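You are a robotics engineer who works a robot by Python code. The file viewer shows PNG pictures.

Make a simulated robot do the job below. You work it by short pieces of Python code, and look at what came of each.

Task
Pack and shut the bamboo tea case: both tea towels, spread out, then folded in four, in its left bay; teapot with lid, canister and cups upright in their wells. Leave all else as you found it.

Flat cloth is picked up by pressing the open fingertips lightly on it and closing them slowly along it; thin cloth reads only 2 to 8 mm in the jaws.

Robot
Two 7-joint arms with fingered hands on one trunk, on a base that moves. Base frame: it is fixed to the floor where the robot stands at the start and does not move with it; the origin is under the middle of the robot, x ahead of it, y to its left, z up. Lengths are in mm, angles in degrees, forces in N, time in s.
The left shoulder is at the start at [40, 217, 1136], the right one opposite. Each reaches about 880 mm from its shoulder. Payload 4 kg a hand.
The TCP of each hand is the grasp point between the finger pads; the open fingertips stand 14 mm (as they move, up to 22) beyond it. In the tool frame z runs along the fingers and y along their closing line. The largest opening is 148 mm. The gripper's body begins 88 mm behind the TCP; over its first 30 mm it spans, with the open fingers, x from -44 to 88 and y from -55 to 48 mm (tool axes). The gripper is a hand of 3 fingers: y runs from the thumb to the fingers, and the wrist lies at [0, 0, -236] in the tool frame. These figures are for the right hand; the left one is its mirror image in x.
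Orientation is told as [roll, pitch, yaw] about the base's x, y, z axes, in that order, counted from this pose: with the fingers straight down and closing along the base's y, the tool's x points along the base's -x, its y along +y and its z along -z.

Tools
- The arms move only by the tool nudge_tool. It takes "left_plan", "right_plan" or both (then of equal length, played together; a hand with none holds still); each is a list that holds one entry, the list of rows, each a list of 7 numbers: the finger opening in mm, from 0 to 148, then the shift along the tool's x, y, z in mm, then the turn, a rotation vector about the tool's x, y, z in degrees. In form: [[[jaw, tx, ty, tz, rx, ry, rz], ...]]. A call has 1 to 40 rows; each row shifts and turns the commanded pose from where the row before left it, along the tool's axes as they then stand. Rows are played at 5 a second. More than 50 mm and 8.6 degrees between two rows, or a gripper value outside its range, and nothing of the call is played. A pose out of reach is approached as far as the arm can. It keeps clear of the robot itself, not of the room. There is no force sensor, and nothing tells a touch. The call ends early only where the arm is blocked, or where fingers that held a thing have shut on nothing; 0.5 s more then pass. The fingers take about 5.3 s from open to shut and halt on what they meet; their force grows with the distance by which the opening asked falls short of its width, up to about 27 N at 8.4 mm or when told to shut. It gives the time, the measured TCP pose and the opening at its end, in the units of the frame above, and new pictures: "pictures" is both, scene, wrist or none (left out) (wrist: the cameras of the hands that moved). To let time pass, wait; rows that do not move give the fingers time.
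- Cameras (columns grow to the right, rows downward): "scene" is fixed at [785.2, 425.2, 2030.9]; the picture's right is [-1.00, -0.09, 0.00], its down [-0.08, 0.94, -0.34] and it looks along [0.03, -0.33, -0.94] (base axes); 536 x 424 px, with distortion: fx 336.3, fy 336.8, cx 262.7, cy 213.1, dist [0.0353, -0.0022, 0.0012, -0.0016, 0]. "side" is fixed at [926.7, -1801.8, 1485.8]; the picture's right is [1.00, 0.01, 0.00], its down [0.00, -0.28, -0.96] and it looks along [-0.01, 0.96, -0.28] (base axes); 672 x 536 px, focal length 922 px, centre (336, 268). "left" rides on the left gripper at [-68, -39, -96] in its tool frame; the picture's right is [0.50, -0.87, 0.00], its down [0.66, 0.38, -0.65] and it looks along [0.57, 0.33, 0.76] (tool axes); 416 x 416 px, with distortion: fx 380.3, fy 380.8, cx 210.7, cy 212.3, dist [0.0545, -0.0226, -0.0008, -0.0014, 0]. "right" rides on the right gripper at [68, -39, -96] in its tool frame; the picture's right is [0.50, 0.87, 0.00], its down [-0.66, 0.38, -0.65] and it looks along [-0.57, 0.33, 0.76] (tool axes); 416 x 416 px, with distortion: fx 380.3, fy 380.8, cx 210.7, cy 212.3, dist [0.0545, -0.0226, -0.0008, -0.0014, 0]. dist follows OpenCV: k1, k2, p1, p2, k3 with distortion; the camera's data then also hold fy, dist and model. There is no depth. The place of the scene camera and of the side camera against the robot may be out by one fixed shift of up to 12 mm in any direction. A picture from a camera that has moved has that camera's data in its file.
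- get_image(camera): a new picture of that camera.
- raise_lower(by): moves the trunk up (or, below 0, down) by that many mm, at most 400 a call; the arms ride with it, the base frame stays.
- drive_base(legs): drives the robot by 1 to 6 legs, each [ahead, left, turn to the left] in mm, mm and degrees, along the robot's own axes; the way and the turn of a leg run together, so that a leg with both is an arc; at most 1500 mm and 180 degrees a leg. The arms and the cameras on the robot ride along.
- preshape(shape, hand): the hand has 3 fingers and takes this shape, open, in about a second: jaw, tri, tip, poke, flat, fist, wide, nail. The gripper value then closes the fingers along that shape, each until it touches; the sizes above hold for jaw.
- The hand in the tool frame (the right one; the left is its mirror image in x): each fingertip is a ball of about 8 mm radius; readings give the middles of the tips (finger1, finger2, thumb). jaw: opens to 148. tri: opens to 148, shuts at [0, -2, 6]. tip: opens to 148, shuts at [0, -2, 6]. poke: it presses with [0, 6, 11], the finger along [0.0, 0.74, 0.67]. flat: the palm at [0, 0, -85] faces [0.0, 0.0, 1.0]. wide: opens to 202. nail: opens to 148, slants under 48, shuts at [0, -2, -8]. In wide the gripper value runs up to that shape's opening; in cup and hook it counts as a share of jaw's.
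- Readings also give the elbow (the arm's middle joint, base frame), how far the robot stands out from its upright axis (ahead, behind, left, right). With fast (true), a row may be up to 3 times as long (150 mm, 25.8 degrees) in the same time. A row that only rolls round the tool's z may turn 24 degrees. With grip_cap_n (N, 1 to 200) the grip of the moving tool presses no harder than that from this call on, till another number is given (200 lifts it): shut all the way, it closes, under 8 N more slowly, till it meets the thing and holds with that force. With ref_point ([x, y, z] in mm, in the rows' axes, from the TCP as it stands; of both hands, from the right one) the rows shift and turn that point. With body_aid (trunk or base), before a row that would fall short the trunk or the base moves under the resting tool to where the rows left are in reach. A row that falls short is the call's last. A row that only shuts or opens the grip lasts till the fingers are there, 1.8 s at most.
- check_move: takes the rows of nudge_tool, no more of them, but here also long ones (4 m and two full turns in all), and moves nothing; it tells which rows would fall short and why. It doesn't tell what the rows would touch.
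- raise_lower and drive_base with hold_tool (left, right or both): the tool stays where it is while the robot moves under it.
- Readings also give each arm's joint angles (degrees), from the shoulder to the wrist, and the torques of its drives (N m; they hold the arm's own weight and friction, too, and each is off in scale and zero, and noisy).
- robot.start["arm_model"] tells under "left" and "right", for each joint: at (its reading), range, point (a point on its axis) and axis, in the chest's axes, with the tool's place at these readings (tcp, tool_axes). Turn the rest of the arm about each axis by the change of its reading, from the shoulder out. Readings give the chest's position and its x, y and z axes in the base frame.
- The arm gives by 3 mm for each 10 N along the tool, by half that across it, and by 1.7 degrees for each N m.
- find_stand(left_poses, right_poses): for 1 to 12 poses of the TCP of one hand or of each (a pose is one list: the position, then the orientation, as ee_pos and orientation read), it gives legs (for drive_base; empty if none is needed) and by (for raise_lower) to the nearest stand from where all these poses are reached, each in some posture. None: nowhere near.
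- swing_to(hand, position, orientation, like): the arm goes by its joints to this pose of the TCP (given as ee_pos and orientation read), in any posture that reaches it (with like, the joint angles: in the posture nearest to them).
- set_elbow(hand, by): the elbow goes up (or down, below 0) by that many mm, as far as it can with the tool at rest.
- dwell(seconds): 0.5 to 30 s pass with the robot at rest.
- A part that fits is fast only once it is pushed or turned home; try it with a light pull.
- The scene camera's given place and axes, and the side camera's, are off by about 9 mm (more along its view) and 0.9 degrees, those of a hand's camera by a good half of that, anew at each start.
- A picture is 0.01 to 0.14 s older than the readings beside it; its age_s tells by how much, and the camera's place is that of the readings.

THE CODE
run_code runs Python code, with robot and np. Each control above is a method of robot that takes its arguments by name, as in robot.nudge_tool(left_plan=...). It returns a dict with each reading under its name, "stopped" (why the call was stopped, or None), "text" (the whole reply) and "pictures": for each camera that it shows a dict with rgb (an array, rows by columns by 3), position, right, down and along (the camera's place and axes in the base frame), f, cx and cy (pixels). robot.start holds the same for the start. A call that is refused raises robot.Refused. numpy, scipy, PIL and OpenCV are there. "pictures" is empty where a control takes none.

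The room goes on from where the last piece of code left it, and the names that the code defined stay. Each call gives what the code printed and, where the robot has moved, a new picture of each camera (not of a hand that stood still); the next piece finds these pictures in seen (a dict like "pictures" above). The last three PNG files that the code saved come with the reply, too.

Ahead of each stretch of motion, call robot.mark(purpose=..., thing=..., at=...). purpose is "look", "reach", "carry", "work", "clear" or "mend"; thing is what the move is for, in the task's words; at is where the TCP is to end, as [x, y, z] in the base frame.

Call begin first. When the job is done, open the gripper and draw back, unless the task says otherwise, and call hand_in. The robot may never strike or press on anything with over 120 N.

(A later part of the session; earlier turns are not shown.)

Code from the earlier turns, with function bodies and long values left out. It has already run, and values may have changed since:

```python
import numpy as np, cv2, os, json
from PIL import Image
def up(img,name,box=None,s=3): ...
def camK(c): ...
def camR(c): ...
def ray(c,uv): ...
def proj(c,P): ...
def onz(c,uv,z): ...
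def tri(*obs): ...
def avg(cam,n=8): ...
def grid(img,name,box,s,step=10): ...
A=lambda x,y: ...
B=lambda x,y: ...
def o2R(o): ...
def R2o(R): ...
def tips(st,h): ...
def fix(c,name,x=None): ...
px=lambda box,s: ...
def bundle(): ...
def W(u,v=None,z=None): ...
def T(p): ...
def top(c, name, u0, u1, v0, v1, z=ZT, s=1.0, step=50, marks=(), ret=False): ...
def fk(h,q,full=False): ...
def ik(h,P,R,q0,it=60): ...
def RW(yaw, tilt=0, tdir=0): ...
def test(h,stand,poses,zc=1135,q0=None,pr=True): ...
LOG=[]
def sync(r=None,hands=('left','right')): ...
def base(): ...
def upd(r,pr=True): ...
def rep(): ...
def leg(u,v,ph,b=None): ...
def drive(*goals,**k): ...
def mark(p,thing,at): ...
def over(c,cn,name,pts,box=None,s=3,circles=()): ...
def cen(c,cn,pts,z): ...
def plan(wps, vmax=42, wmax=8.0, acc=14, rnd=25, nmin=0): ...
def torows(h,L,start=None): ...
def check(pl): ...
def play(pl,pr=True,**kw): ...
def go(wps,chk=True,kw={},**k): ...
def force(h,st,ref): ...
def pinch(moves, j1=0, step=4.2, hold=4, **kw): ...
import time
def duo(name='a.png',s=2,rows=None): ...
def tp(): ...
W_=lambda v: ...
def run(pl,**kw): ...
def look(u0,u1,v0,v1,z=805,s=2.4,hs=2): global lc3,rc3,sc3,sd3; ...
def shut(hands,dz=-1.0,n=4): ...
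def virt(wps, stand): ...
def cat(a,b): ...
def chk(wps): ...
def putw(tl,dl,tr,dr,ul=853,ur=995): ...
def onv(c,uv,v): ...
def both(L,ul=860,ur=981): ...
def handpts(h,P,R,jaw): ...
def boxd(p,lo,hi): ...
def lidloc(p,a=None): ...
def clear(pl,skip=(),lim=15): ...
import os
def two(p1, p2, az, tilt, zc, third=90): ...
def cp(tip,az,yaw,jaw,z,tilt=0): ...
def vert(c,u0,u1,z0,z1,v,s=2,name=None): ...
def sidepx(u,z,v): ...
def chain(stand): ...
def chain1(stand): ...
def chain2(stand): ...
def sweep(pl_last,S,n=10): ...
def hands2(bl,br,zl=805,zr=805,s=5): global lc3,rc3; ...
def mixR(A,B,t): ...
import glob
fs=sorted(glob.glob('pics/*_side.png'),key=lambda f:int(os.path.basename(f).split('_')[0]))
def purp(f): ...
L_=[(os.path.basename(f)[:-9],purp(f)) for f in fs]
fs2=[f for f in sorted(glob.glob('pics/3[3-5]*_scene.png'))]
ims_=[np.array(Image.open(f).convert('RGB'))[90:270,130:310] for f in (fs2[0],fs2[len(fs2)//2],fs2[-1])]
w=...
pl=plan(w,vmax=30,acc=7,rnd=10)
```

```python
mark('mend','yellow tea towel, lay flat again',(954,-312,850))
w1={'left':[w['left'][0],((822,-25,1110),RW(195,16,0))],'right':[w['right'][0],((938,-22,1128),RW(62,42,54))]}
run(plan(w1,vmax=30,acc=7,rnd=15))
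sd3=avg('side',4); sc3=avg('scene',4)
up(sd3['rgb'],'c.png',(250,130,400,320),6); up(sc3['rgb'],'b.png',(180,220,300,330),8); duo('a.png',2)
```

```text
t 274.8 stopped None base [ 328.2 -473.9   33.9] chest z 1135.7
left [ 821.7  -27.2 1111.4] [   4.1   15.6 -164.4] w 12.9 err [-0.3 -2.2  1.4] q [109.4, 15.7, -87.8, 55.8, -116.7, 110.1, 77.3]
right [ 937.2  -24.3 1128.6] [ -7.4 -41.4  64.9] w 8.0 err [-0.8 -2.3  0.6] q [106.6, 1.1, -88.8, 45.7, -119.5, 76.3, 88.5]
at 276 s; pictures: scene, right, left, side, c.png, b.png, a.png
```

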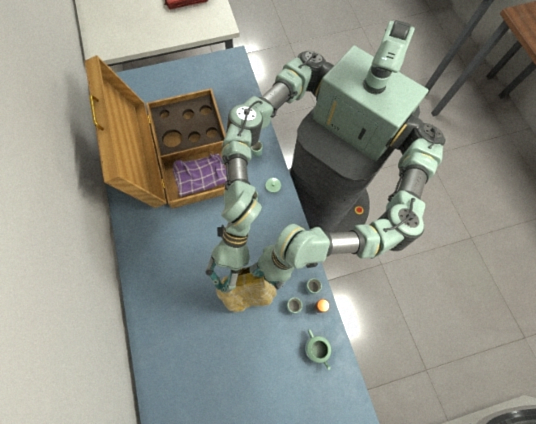

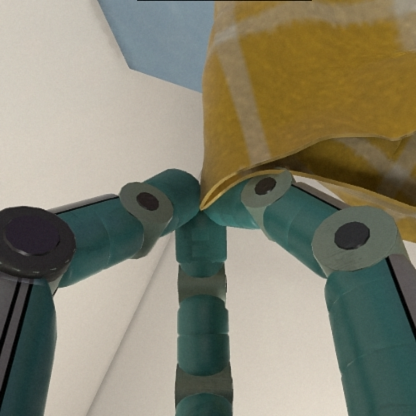

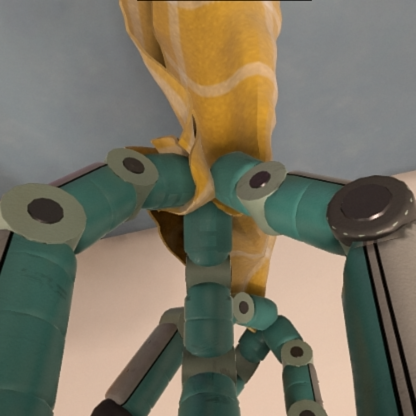

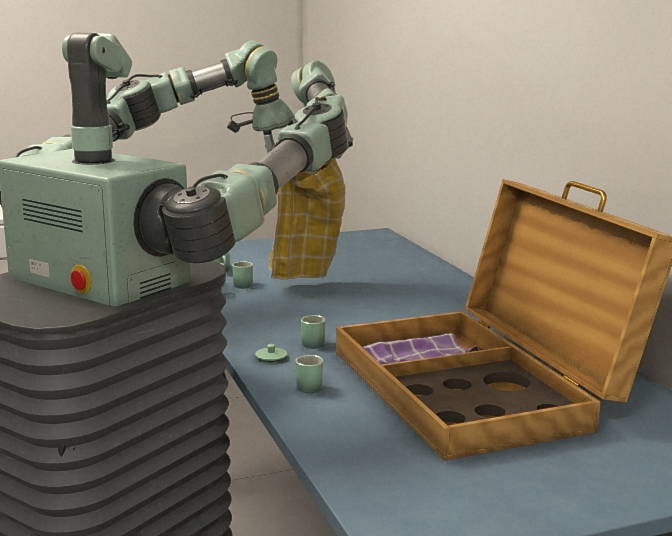

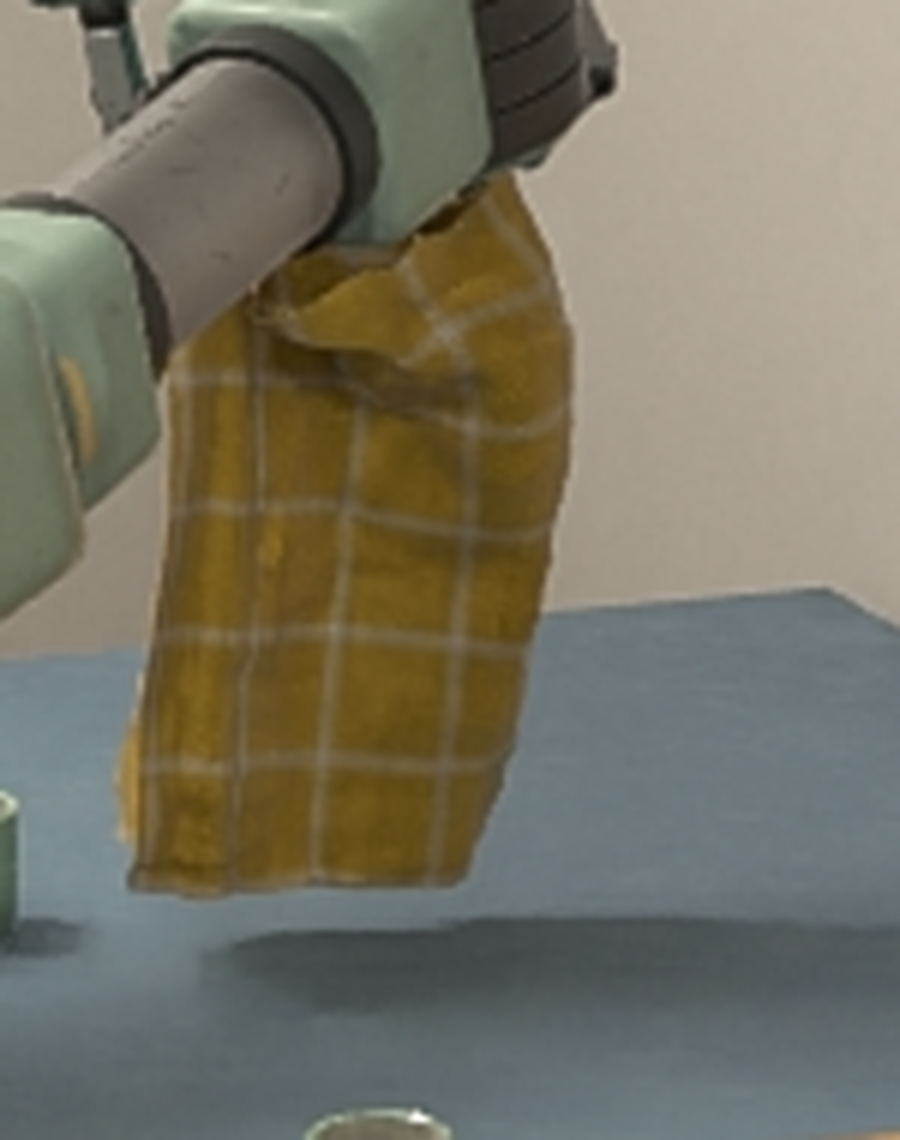

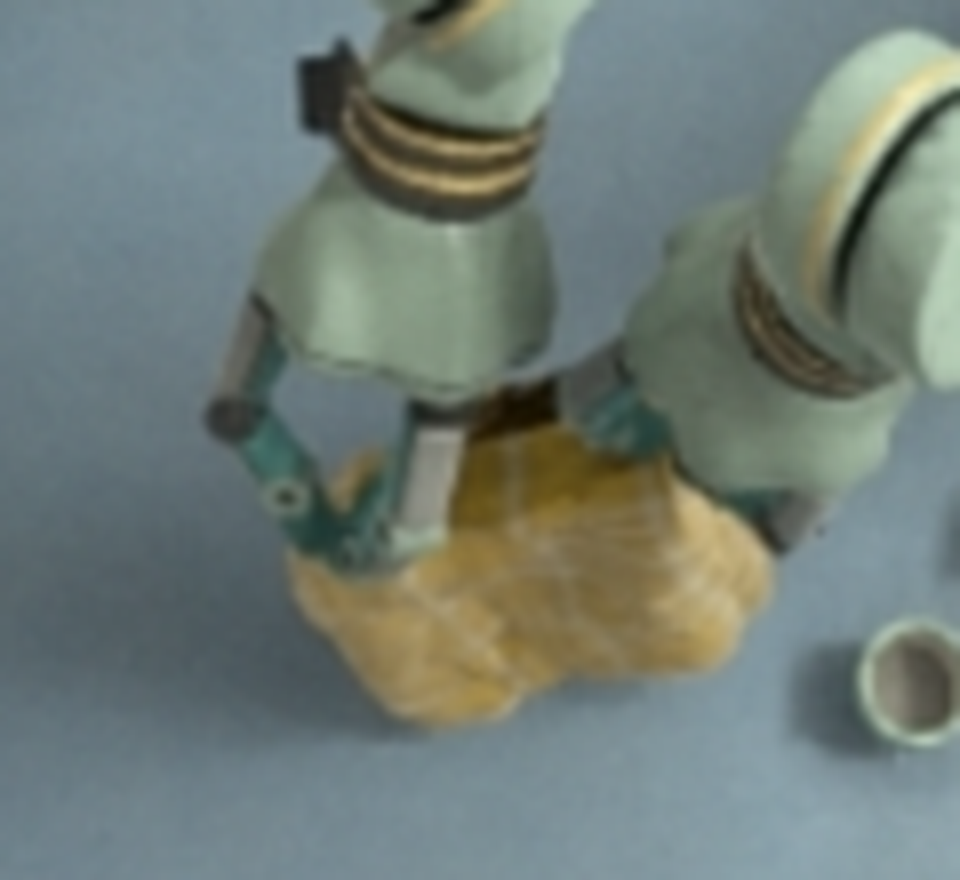

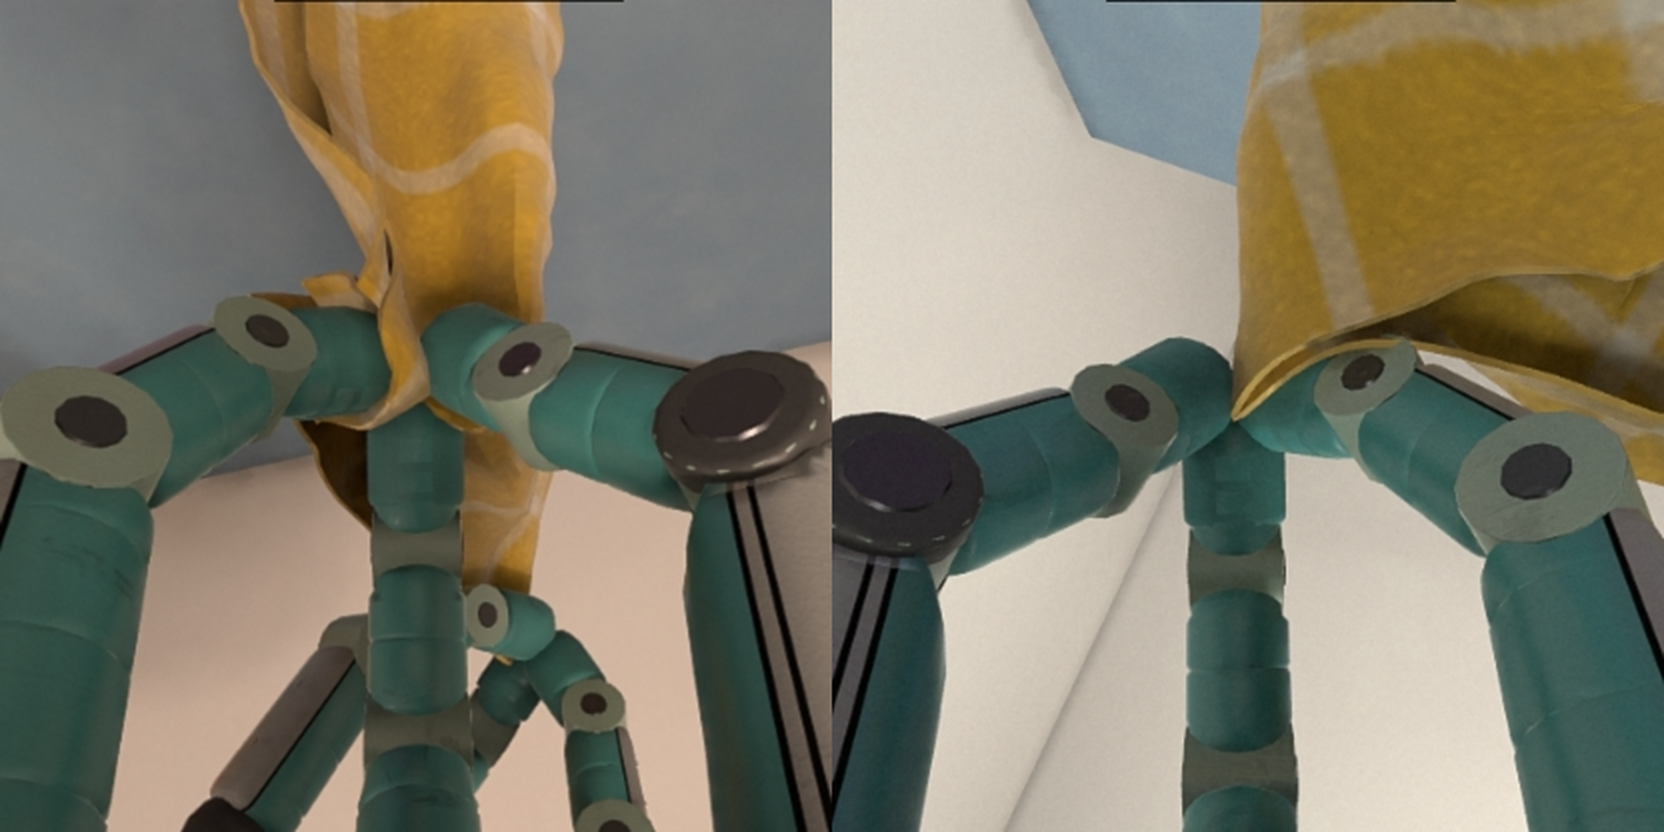

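```python
LB=RW(190,19,-20); RB=RW(58,22,42)
def chain2(stand):
    wl=[((868,-585,1175),LB),((868,-622,1135),LB),((868,-622,1090),LB),((868,-560,1012),LB),((868,-468,940),LB),((870,-522,900),LB),((872,-572,848),RW(190,16,-30))]
    wr=[((986,-585,1193),RB),((986,-622,1153),RB),((986,-622,1108),RB),((986,-560,1030),RB),((986,-468,958),RB),((988,-530,912),RB),((992,-588,850),RW(55,15,38))]
    pl=plan(virt({'left':wl,'right':wr},stand),vmax=48,acc=48,rnd=0)
    return len(pl['left']),check(pl).split('\nleft fingertips')[0][:200],clear({'left':[x+(0,) for x in wl],'right':[x+(0,) for x in wr]} if False else {'left':[(np.array(x[0],float),x[1],20) for x in wl],'right':[(np.array(x[0],float),x[1],20) for x in wr]},lim=25)
for stand in [(328,-690,34),(328,-725,34),(332,-660,28)]: print(stand,chain2(stand))
```

```text
(328, -690, 34) (18, 'every row is in reach', {('left', 'div'): (22.8, 6), ('right', 'div'): (8.7, 6), ('right', 'foam'): (24.9, 6)})
(328, -725, 34) (17, 'every row is in reach', {('left', 'div'): (22.8, 6), ('right', 'div'): (8.7, 6), ('right', 'foam'): (24.9, 6)})
(332, -660, 28) (17, 'every row is in reach', {('left', 'div'): (22.8, 6), ('right', 'div'): (8.7, 6), ('right', 'foam'): (24.9, 6)})
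at 276 s; pictures: scene, side
```

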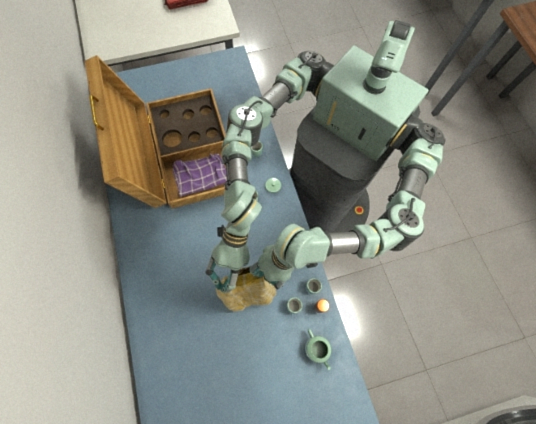

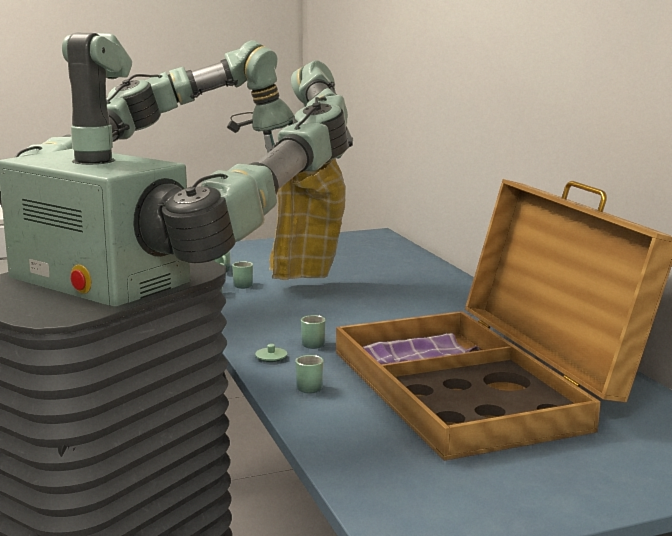

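```python
c_=fix(sc3,'scene')
print([T(onz(c_,(180+x/8-.5,220+y/8-.5),838)).round().tolist() for x,y in((772,590),(720,665),(570,680),(500,718),(420,724),(370,695))])
S2=(328,-694,34)
fin={'left':[((884,-595,1178),LB)],'right':[((1001,-595,1196),RB)]}
pre=virt(fin,S2)
w={'left':[((850,-180,1165),RW(192,17,-10)),pre['left'][0]],'right':[((967,-178,1183),RW(60,32,50)),pre['right'][0]]}
pl=plan(w,vmax=34,acc=7,rnd=20); print(check(pl)[:300]); print(len(pl['left']),np.round([np.linalg.norm(x[0]-y[0]) for x,y in zip(pl['left'],pl['right'])]))
print(clear(sweep({h:pl[h][-1] for h in pl},S2),lim=80))
mark('carry','yellow tea towel',(1001,-595,1196))
run(pl); drive(S2)
sd3=avg('side',4); sc3=avg('scene',4)
up(sd3['rgb'],'c.png',(330,140,540,380),4.5); up(sc3['rgb'],'b.png',(135,90,260,220),7); duo('a.png',2)
```

```text
[[786.0, 8.0, 838.0], [816.0, 32.0, 838.0], [880.0, 19.0, 838.0], [913.0, 26.0, 838.0], [946.0, 18.0, 838.0], [963.0, 1.0, 838.0]]
left hand would fall short: row 15 (row 15: the arm would meet the robot's body; short by 6.0 mm and 0.0 degrees; no clear posture reaches the last pose from here; it does with the base 0.0 mm ahead and -200.0 to the left; with body_aid the robot looks for a place from which the rows are in reach)
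l
15 [117. 118. 118. 118. 118. 118. 118. 118. 118. 118. 118. 118. 118. 118.
 118.]
{}
NOT PLAYED: left hand would fall short: row 15 (row 15: the arm would meet the robot's body; short by 6.0 mm and 0.0 degrees; no clear posture reaches the last pose from here; it does with the base 0.0 mm ahead and -200.0 to the left; with body_aid the robot looks for a place from which the rows are in reach)
left fingertips at the last pose, as now bent (base frame): [[958.0, -30.0, 1172.0], [973.0, -20.0, 1177.0], [958.0, -13.0, 1172.0]]
right fingertips at the last pose, as now bent (base frame): [[1064.0, 18.0, 1189.0], [1069.0, 28.0, 1195.0], [1079.0, 21.0, 1193.0]]
Traceback (most recent call last):
  File "code119", line 10, in <module>
    run(pl); drive(S2)
    ~~~^^^^
  File "code32", line 6, in run
    print('NOT PLAYED:',t); raise RuntimeError('short')
                            ^^^^^^^^^^^^^^^^^^^^^^^^^^^
RuntimeError: short
at 276 s; pictures: scene, side
```

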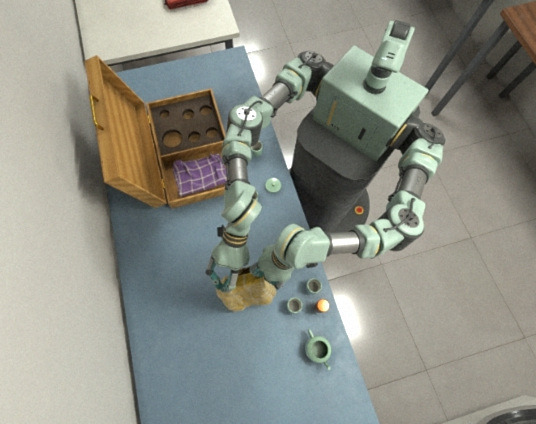

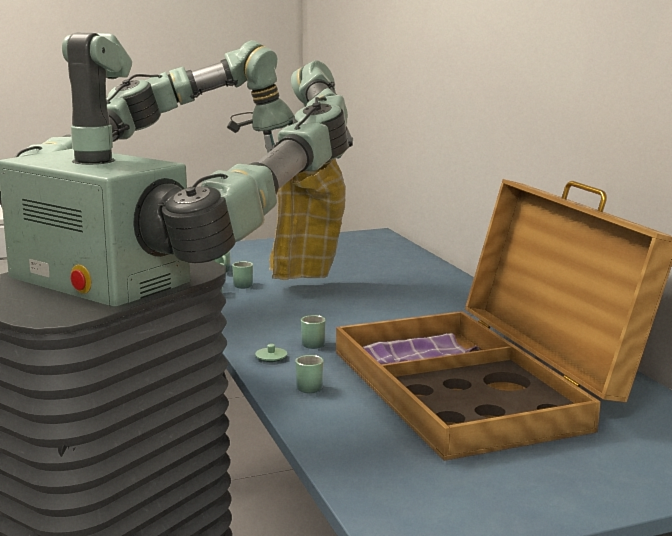

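```python
S2=(328,-750,34)
fin={'left':[((876,-610,1172),LB)],'right':[((993,-610,1190),RB)]}
pre=virt(fin,S2)
w={'left':[((850,-180,1160),RW(192,17,-10)),pre['left'][0]],'right':[((967,-178,1178),RW(60,32,50)),pre['right'][0]]}
pl=plan(w,vmax=34,acc=7,rnd=20)
mark('carry','yellow tea towel',(993,-610,1190))
run(pl); drive(S2)
sd3=avg('side',4); sc3=avg('scene',4)
up(sd3['rgb'],'c.png',(330,140,540,380),4.5); up(sc3['rgb'],'b.png',(135,90,260,220),7); duo('a.png',2)
```

```text
t 280.0 stopped None base [ 328.2 -473.9   33.9] chest z 1135.8
left [ 877.7 -338.4 1172. ] [   9.5   16.3 -168.6] w 12.9 err [ 1.4 -4.  -0. ] q [116.1, -15.1, -78.1, 45.4, -115.3, 112.2, 94.6]
right [ 992.7 -336.7 1189.8] [ -6.4 -21.2  59.2] w 8.0 err [-0.6 -2.2 -0.2] q [124.3, 34.1, -100.3, 69.0, -111.5, 107.8, 66.0]
t 282.8 stopped None base [ 328.3 -746.6   34.2] chest z 1135.8
left [ 877.  -609.2 1171.9] [   9.6   16.3 -168.4] w 12.9 err [0. 0. 0.] q [116.1, -15.0, -78.1, 45.4, -115.3, 112.2, 94.6]
right [ 991.9 -607.2 1189.8] [ -6.5 -21.2  59.3] w 8.0 err [0. 0. 0.] q [124.3, 34.1, -100.3, 68.9, -111.5, 107.8, 66.0]
at 284 s; pictures: scene, right, left, side, c.png, b.png, a.png
```

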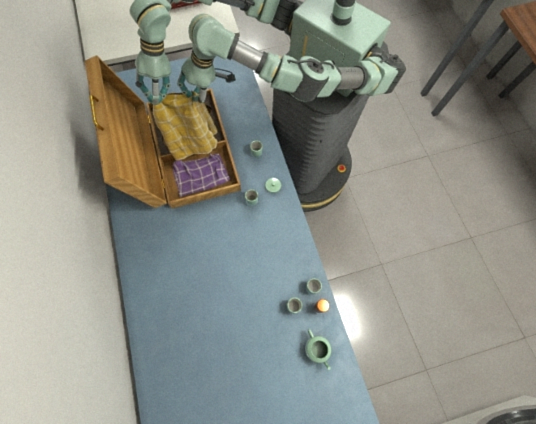

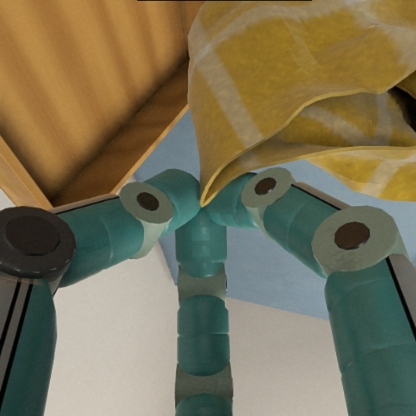

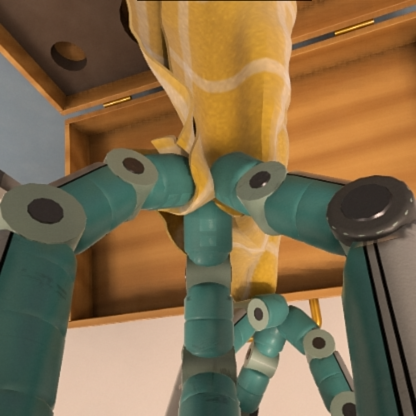

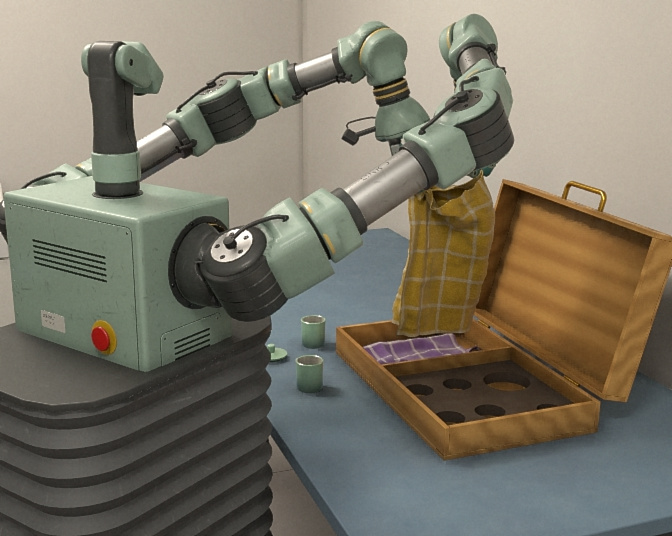

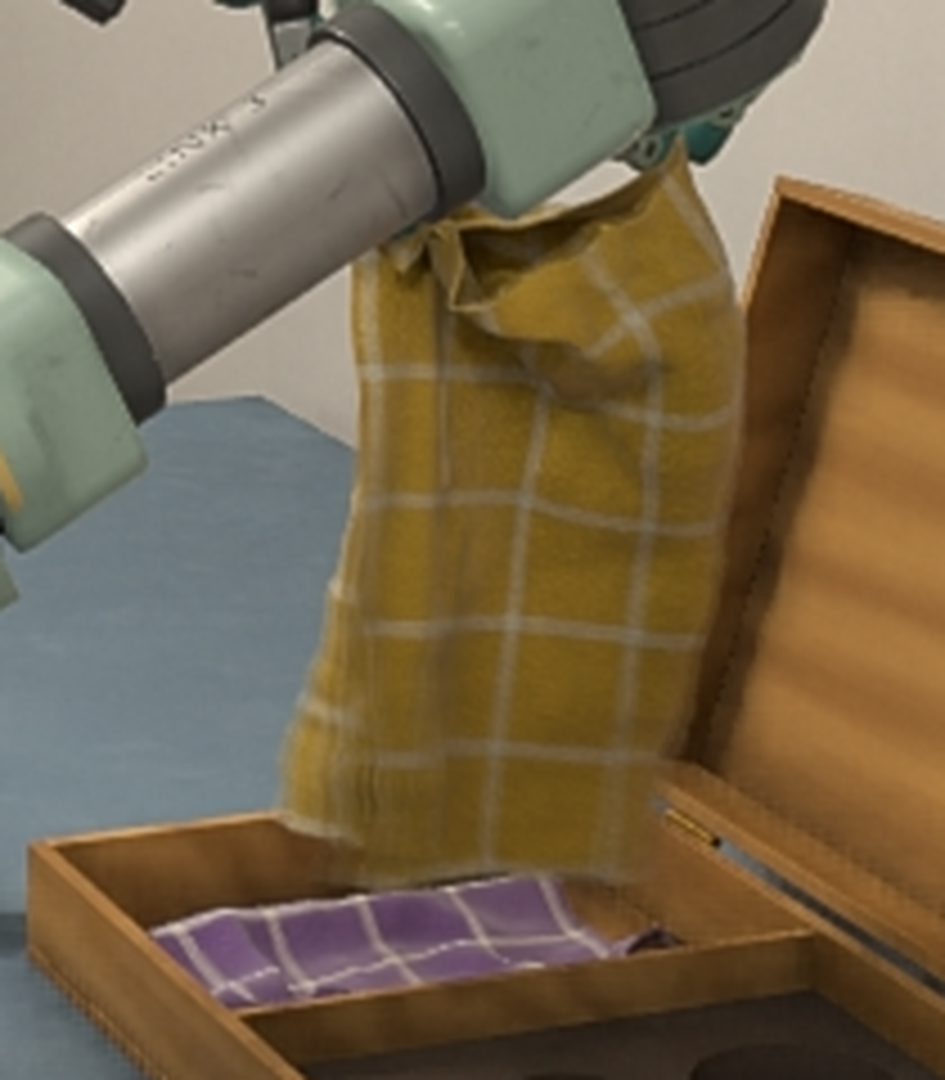

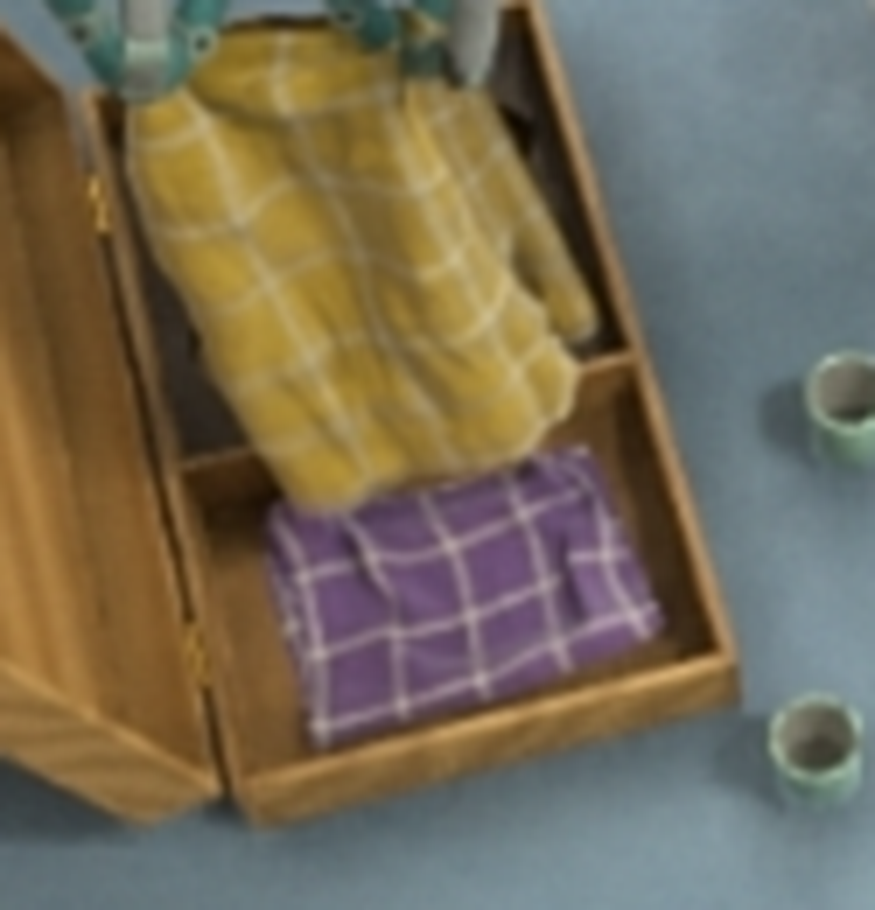

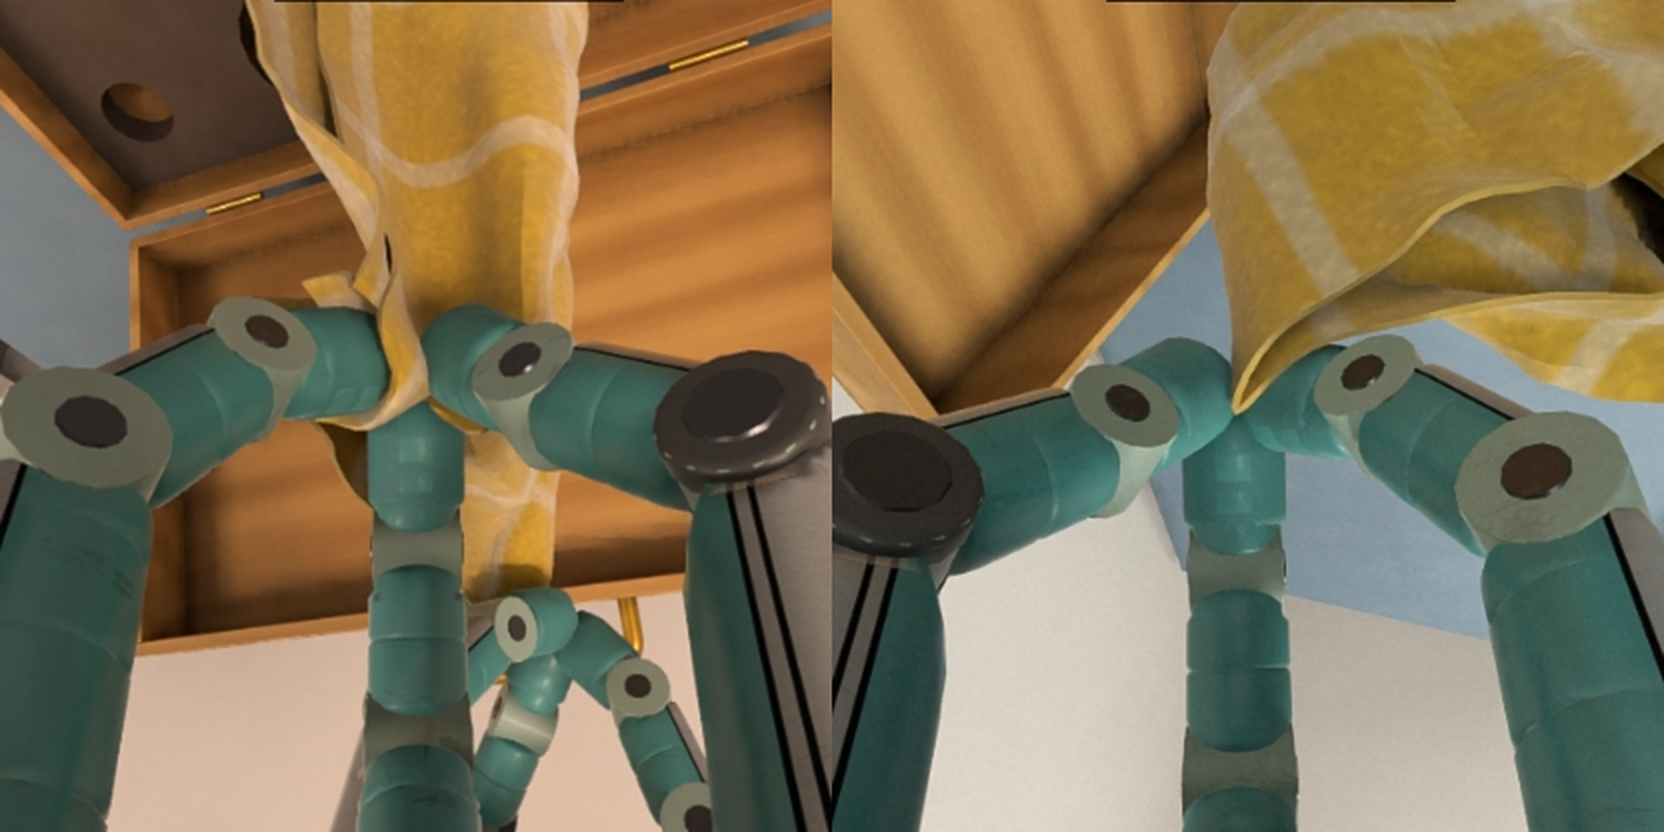

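```python
time.sleep(1.5)
sd3=avg('side',4); sc3=avg('scene',4); s_=fix(sd3,'side'); c_=fix(sc3,'scene')
up(sd3['rgb'],'c.png',(350,270,510,375),8)
top(c_,'b.png',780,1100,-720,-420,z=900,s=3,step=20)
top(c_,'a.png',780,1100,-660,-400,z=825,s=3,step=20)
```

```text
at 286 s; pictures: c.png, b.png, a.png
```

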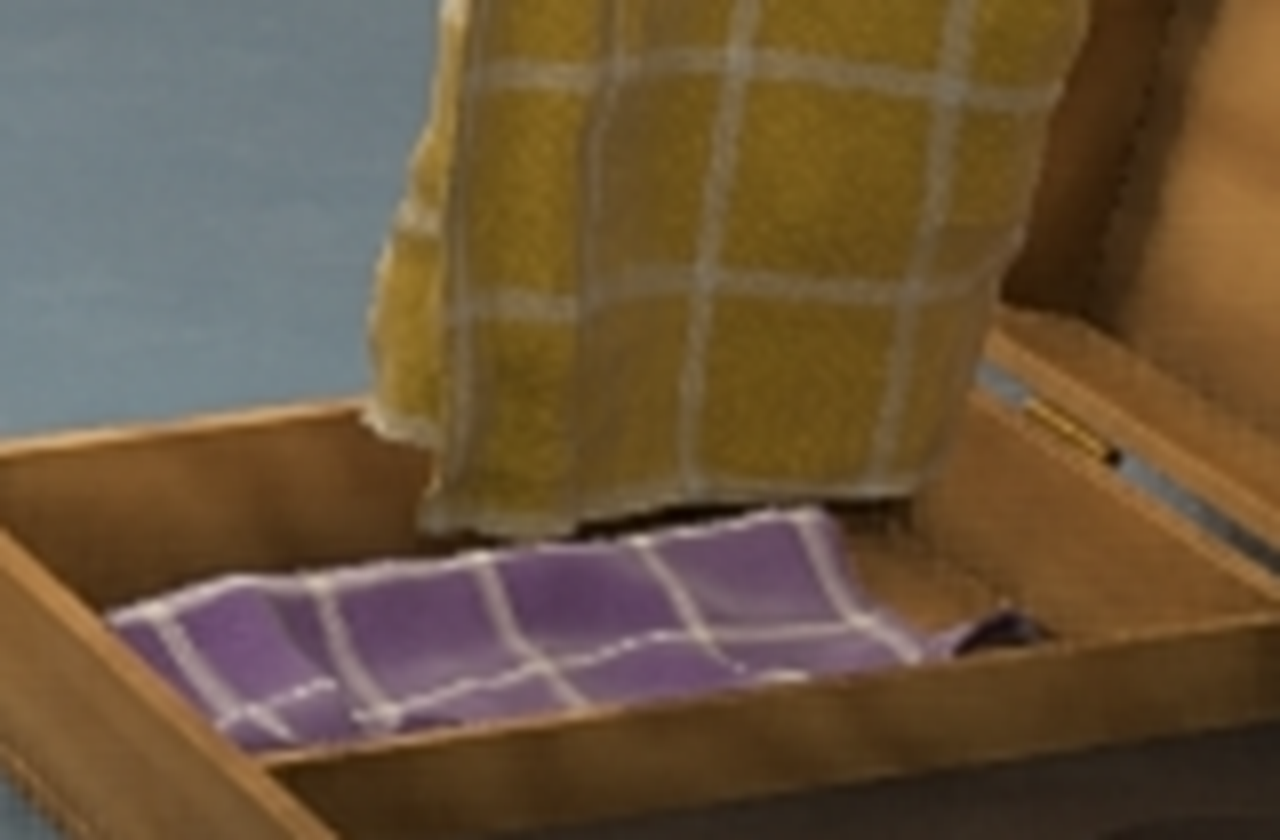

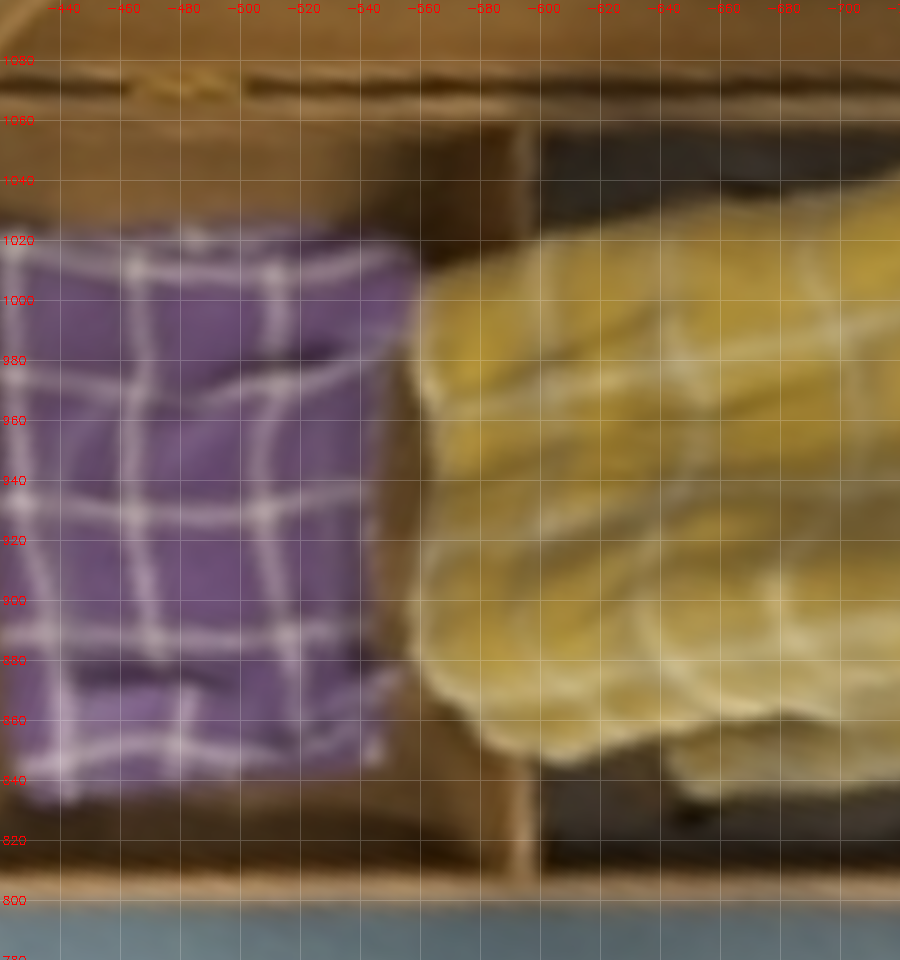

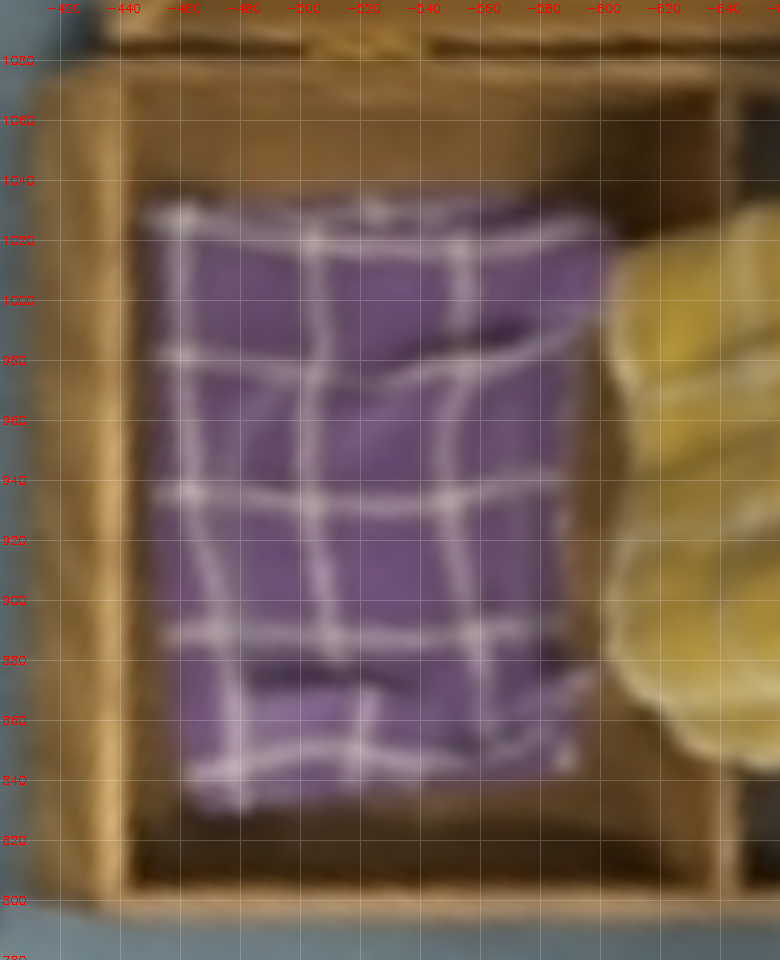

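```python
LB2=RW(186,24,-45)
w={'left':[((876,-682,1140),LB2),((876,-690,1106),LB2),((876,-660,1090),LB2),((876,-580,1062),LB),((876,-520,1040),LB)],
   'right':[((993,-682,1158),RB),((993,-690,1124),RB),((993,-660,1108),RB),((993,-580,1080),RB),((993,-520,1058),RB)]}
pl=plan(w,vmax=24,acc=6,rnd=8); print(check(pl)[:500]); print(len(pl['left']),clear(pl,lim=60))
```

```text
every row is in reach
left fingertips at the last pose, as now bent (base frame): [[1003.0, -166.0, 1034.0], [1017.0, -155.0, 1040.0], [1002.0, -148.0, 1034.0]]
right fingertips at the last pose, as now bent (base frame): [[1111.0, -118.0, 1052.0], [1115.0, -108.0, 1057.0], [1125.0, -115.0, 1055.0]]
16 {}
at 286 s; pictures: scene, side
```

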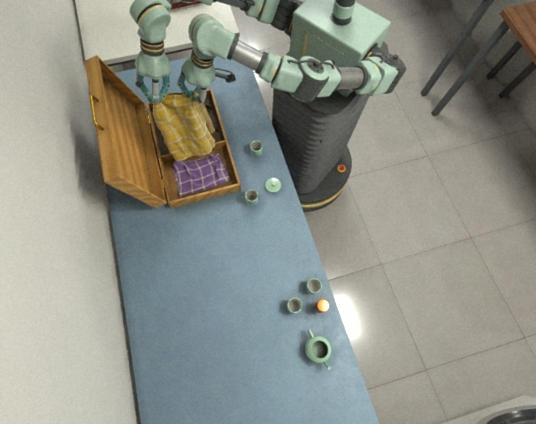

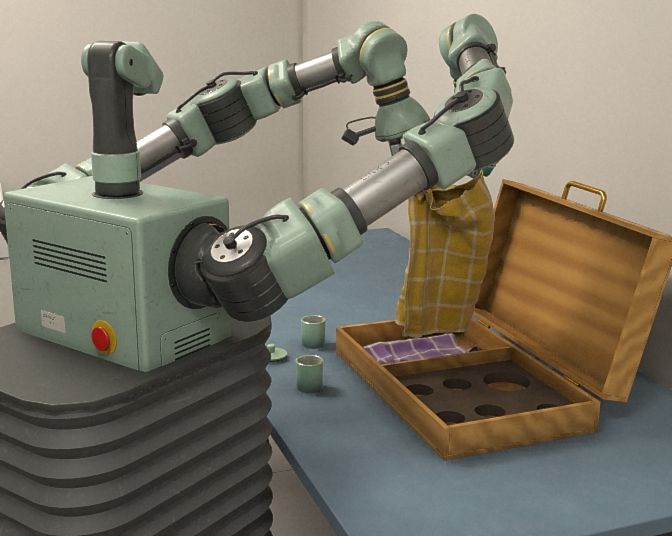

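```python
mark('work','yellow tea towel, second fold in the left bay',(993,-590,850))
w={'left':[((876,-690,1146),LB2),((876,-692,1106),LB2),((876,-660,1090),LB2),((876,-560,1055),LB)],
   'right':[((993,-690,1164),RB),((993,-692,1124),RB),((993,-660,1108),RB),((993,-560,1073),RB)]}
run(plan(w,vmax=17,acc=5,rnd=7))
def bay():
    global sd3,sc3,s_,c_
    sd3=avg('side',4); sc3=avg('scene',4); s_=fix(sd3,'side'); c_=fix(sc3,'scene')
    up(sd3['rgb'],'c.png',(335,230,535,400),6); top(c_,'b.png',780,1100,-720,-400,z=835,s=3,step=20); duo('a.png',2)
bay()
```

```text
t 290.9 stopped None base [ 328.3 -746.5   34.2] chest z 1135.8
left [ 875.5 -559.  1054.6] [   9.7   16.2 -168.8] w 12.9 err [-0.5  1.  -0.4] q [102.3, -4.1, -81.1, 65.6, -119.0, 101.2, 105.6]
right [ 993.3 -562.1 1073.2] [ -6.4 -21.2  59.2] w 8.0 err [ 0.3 -2.1  0.2] q [111.1, 33.9, -97.5, 77.1, -115.9, 95.7, 80.4]
at 291 s; pictures: scene, right, left, side, c.png, b.png, a.png
```

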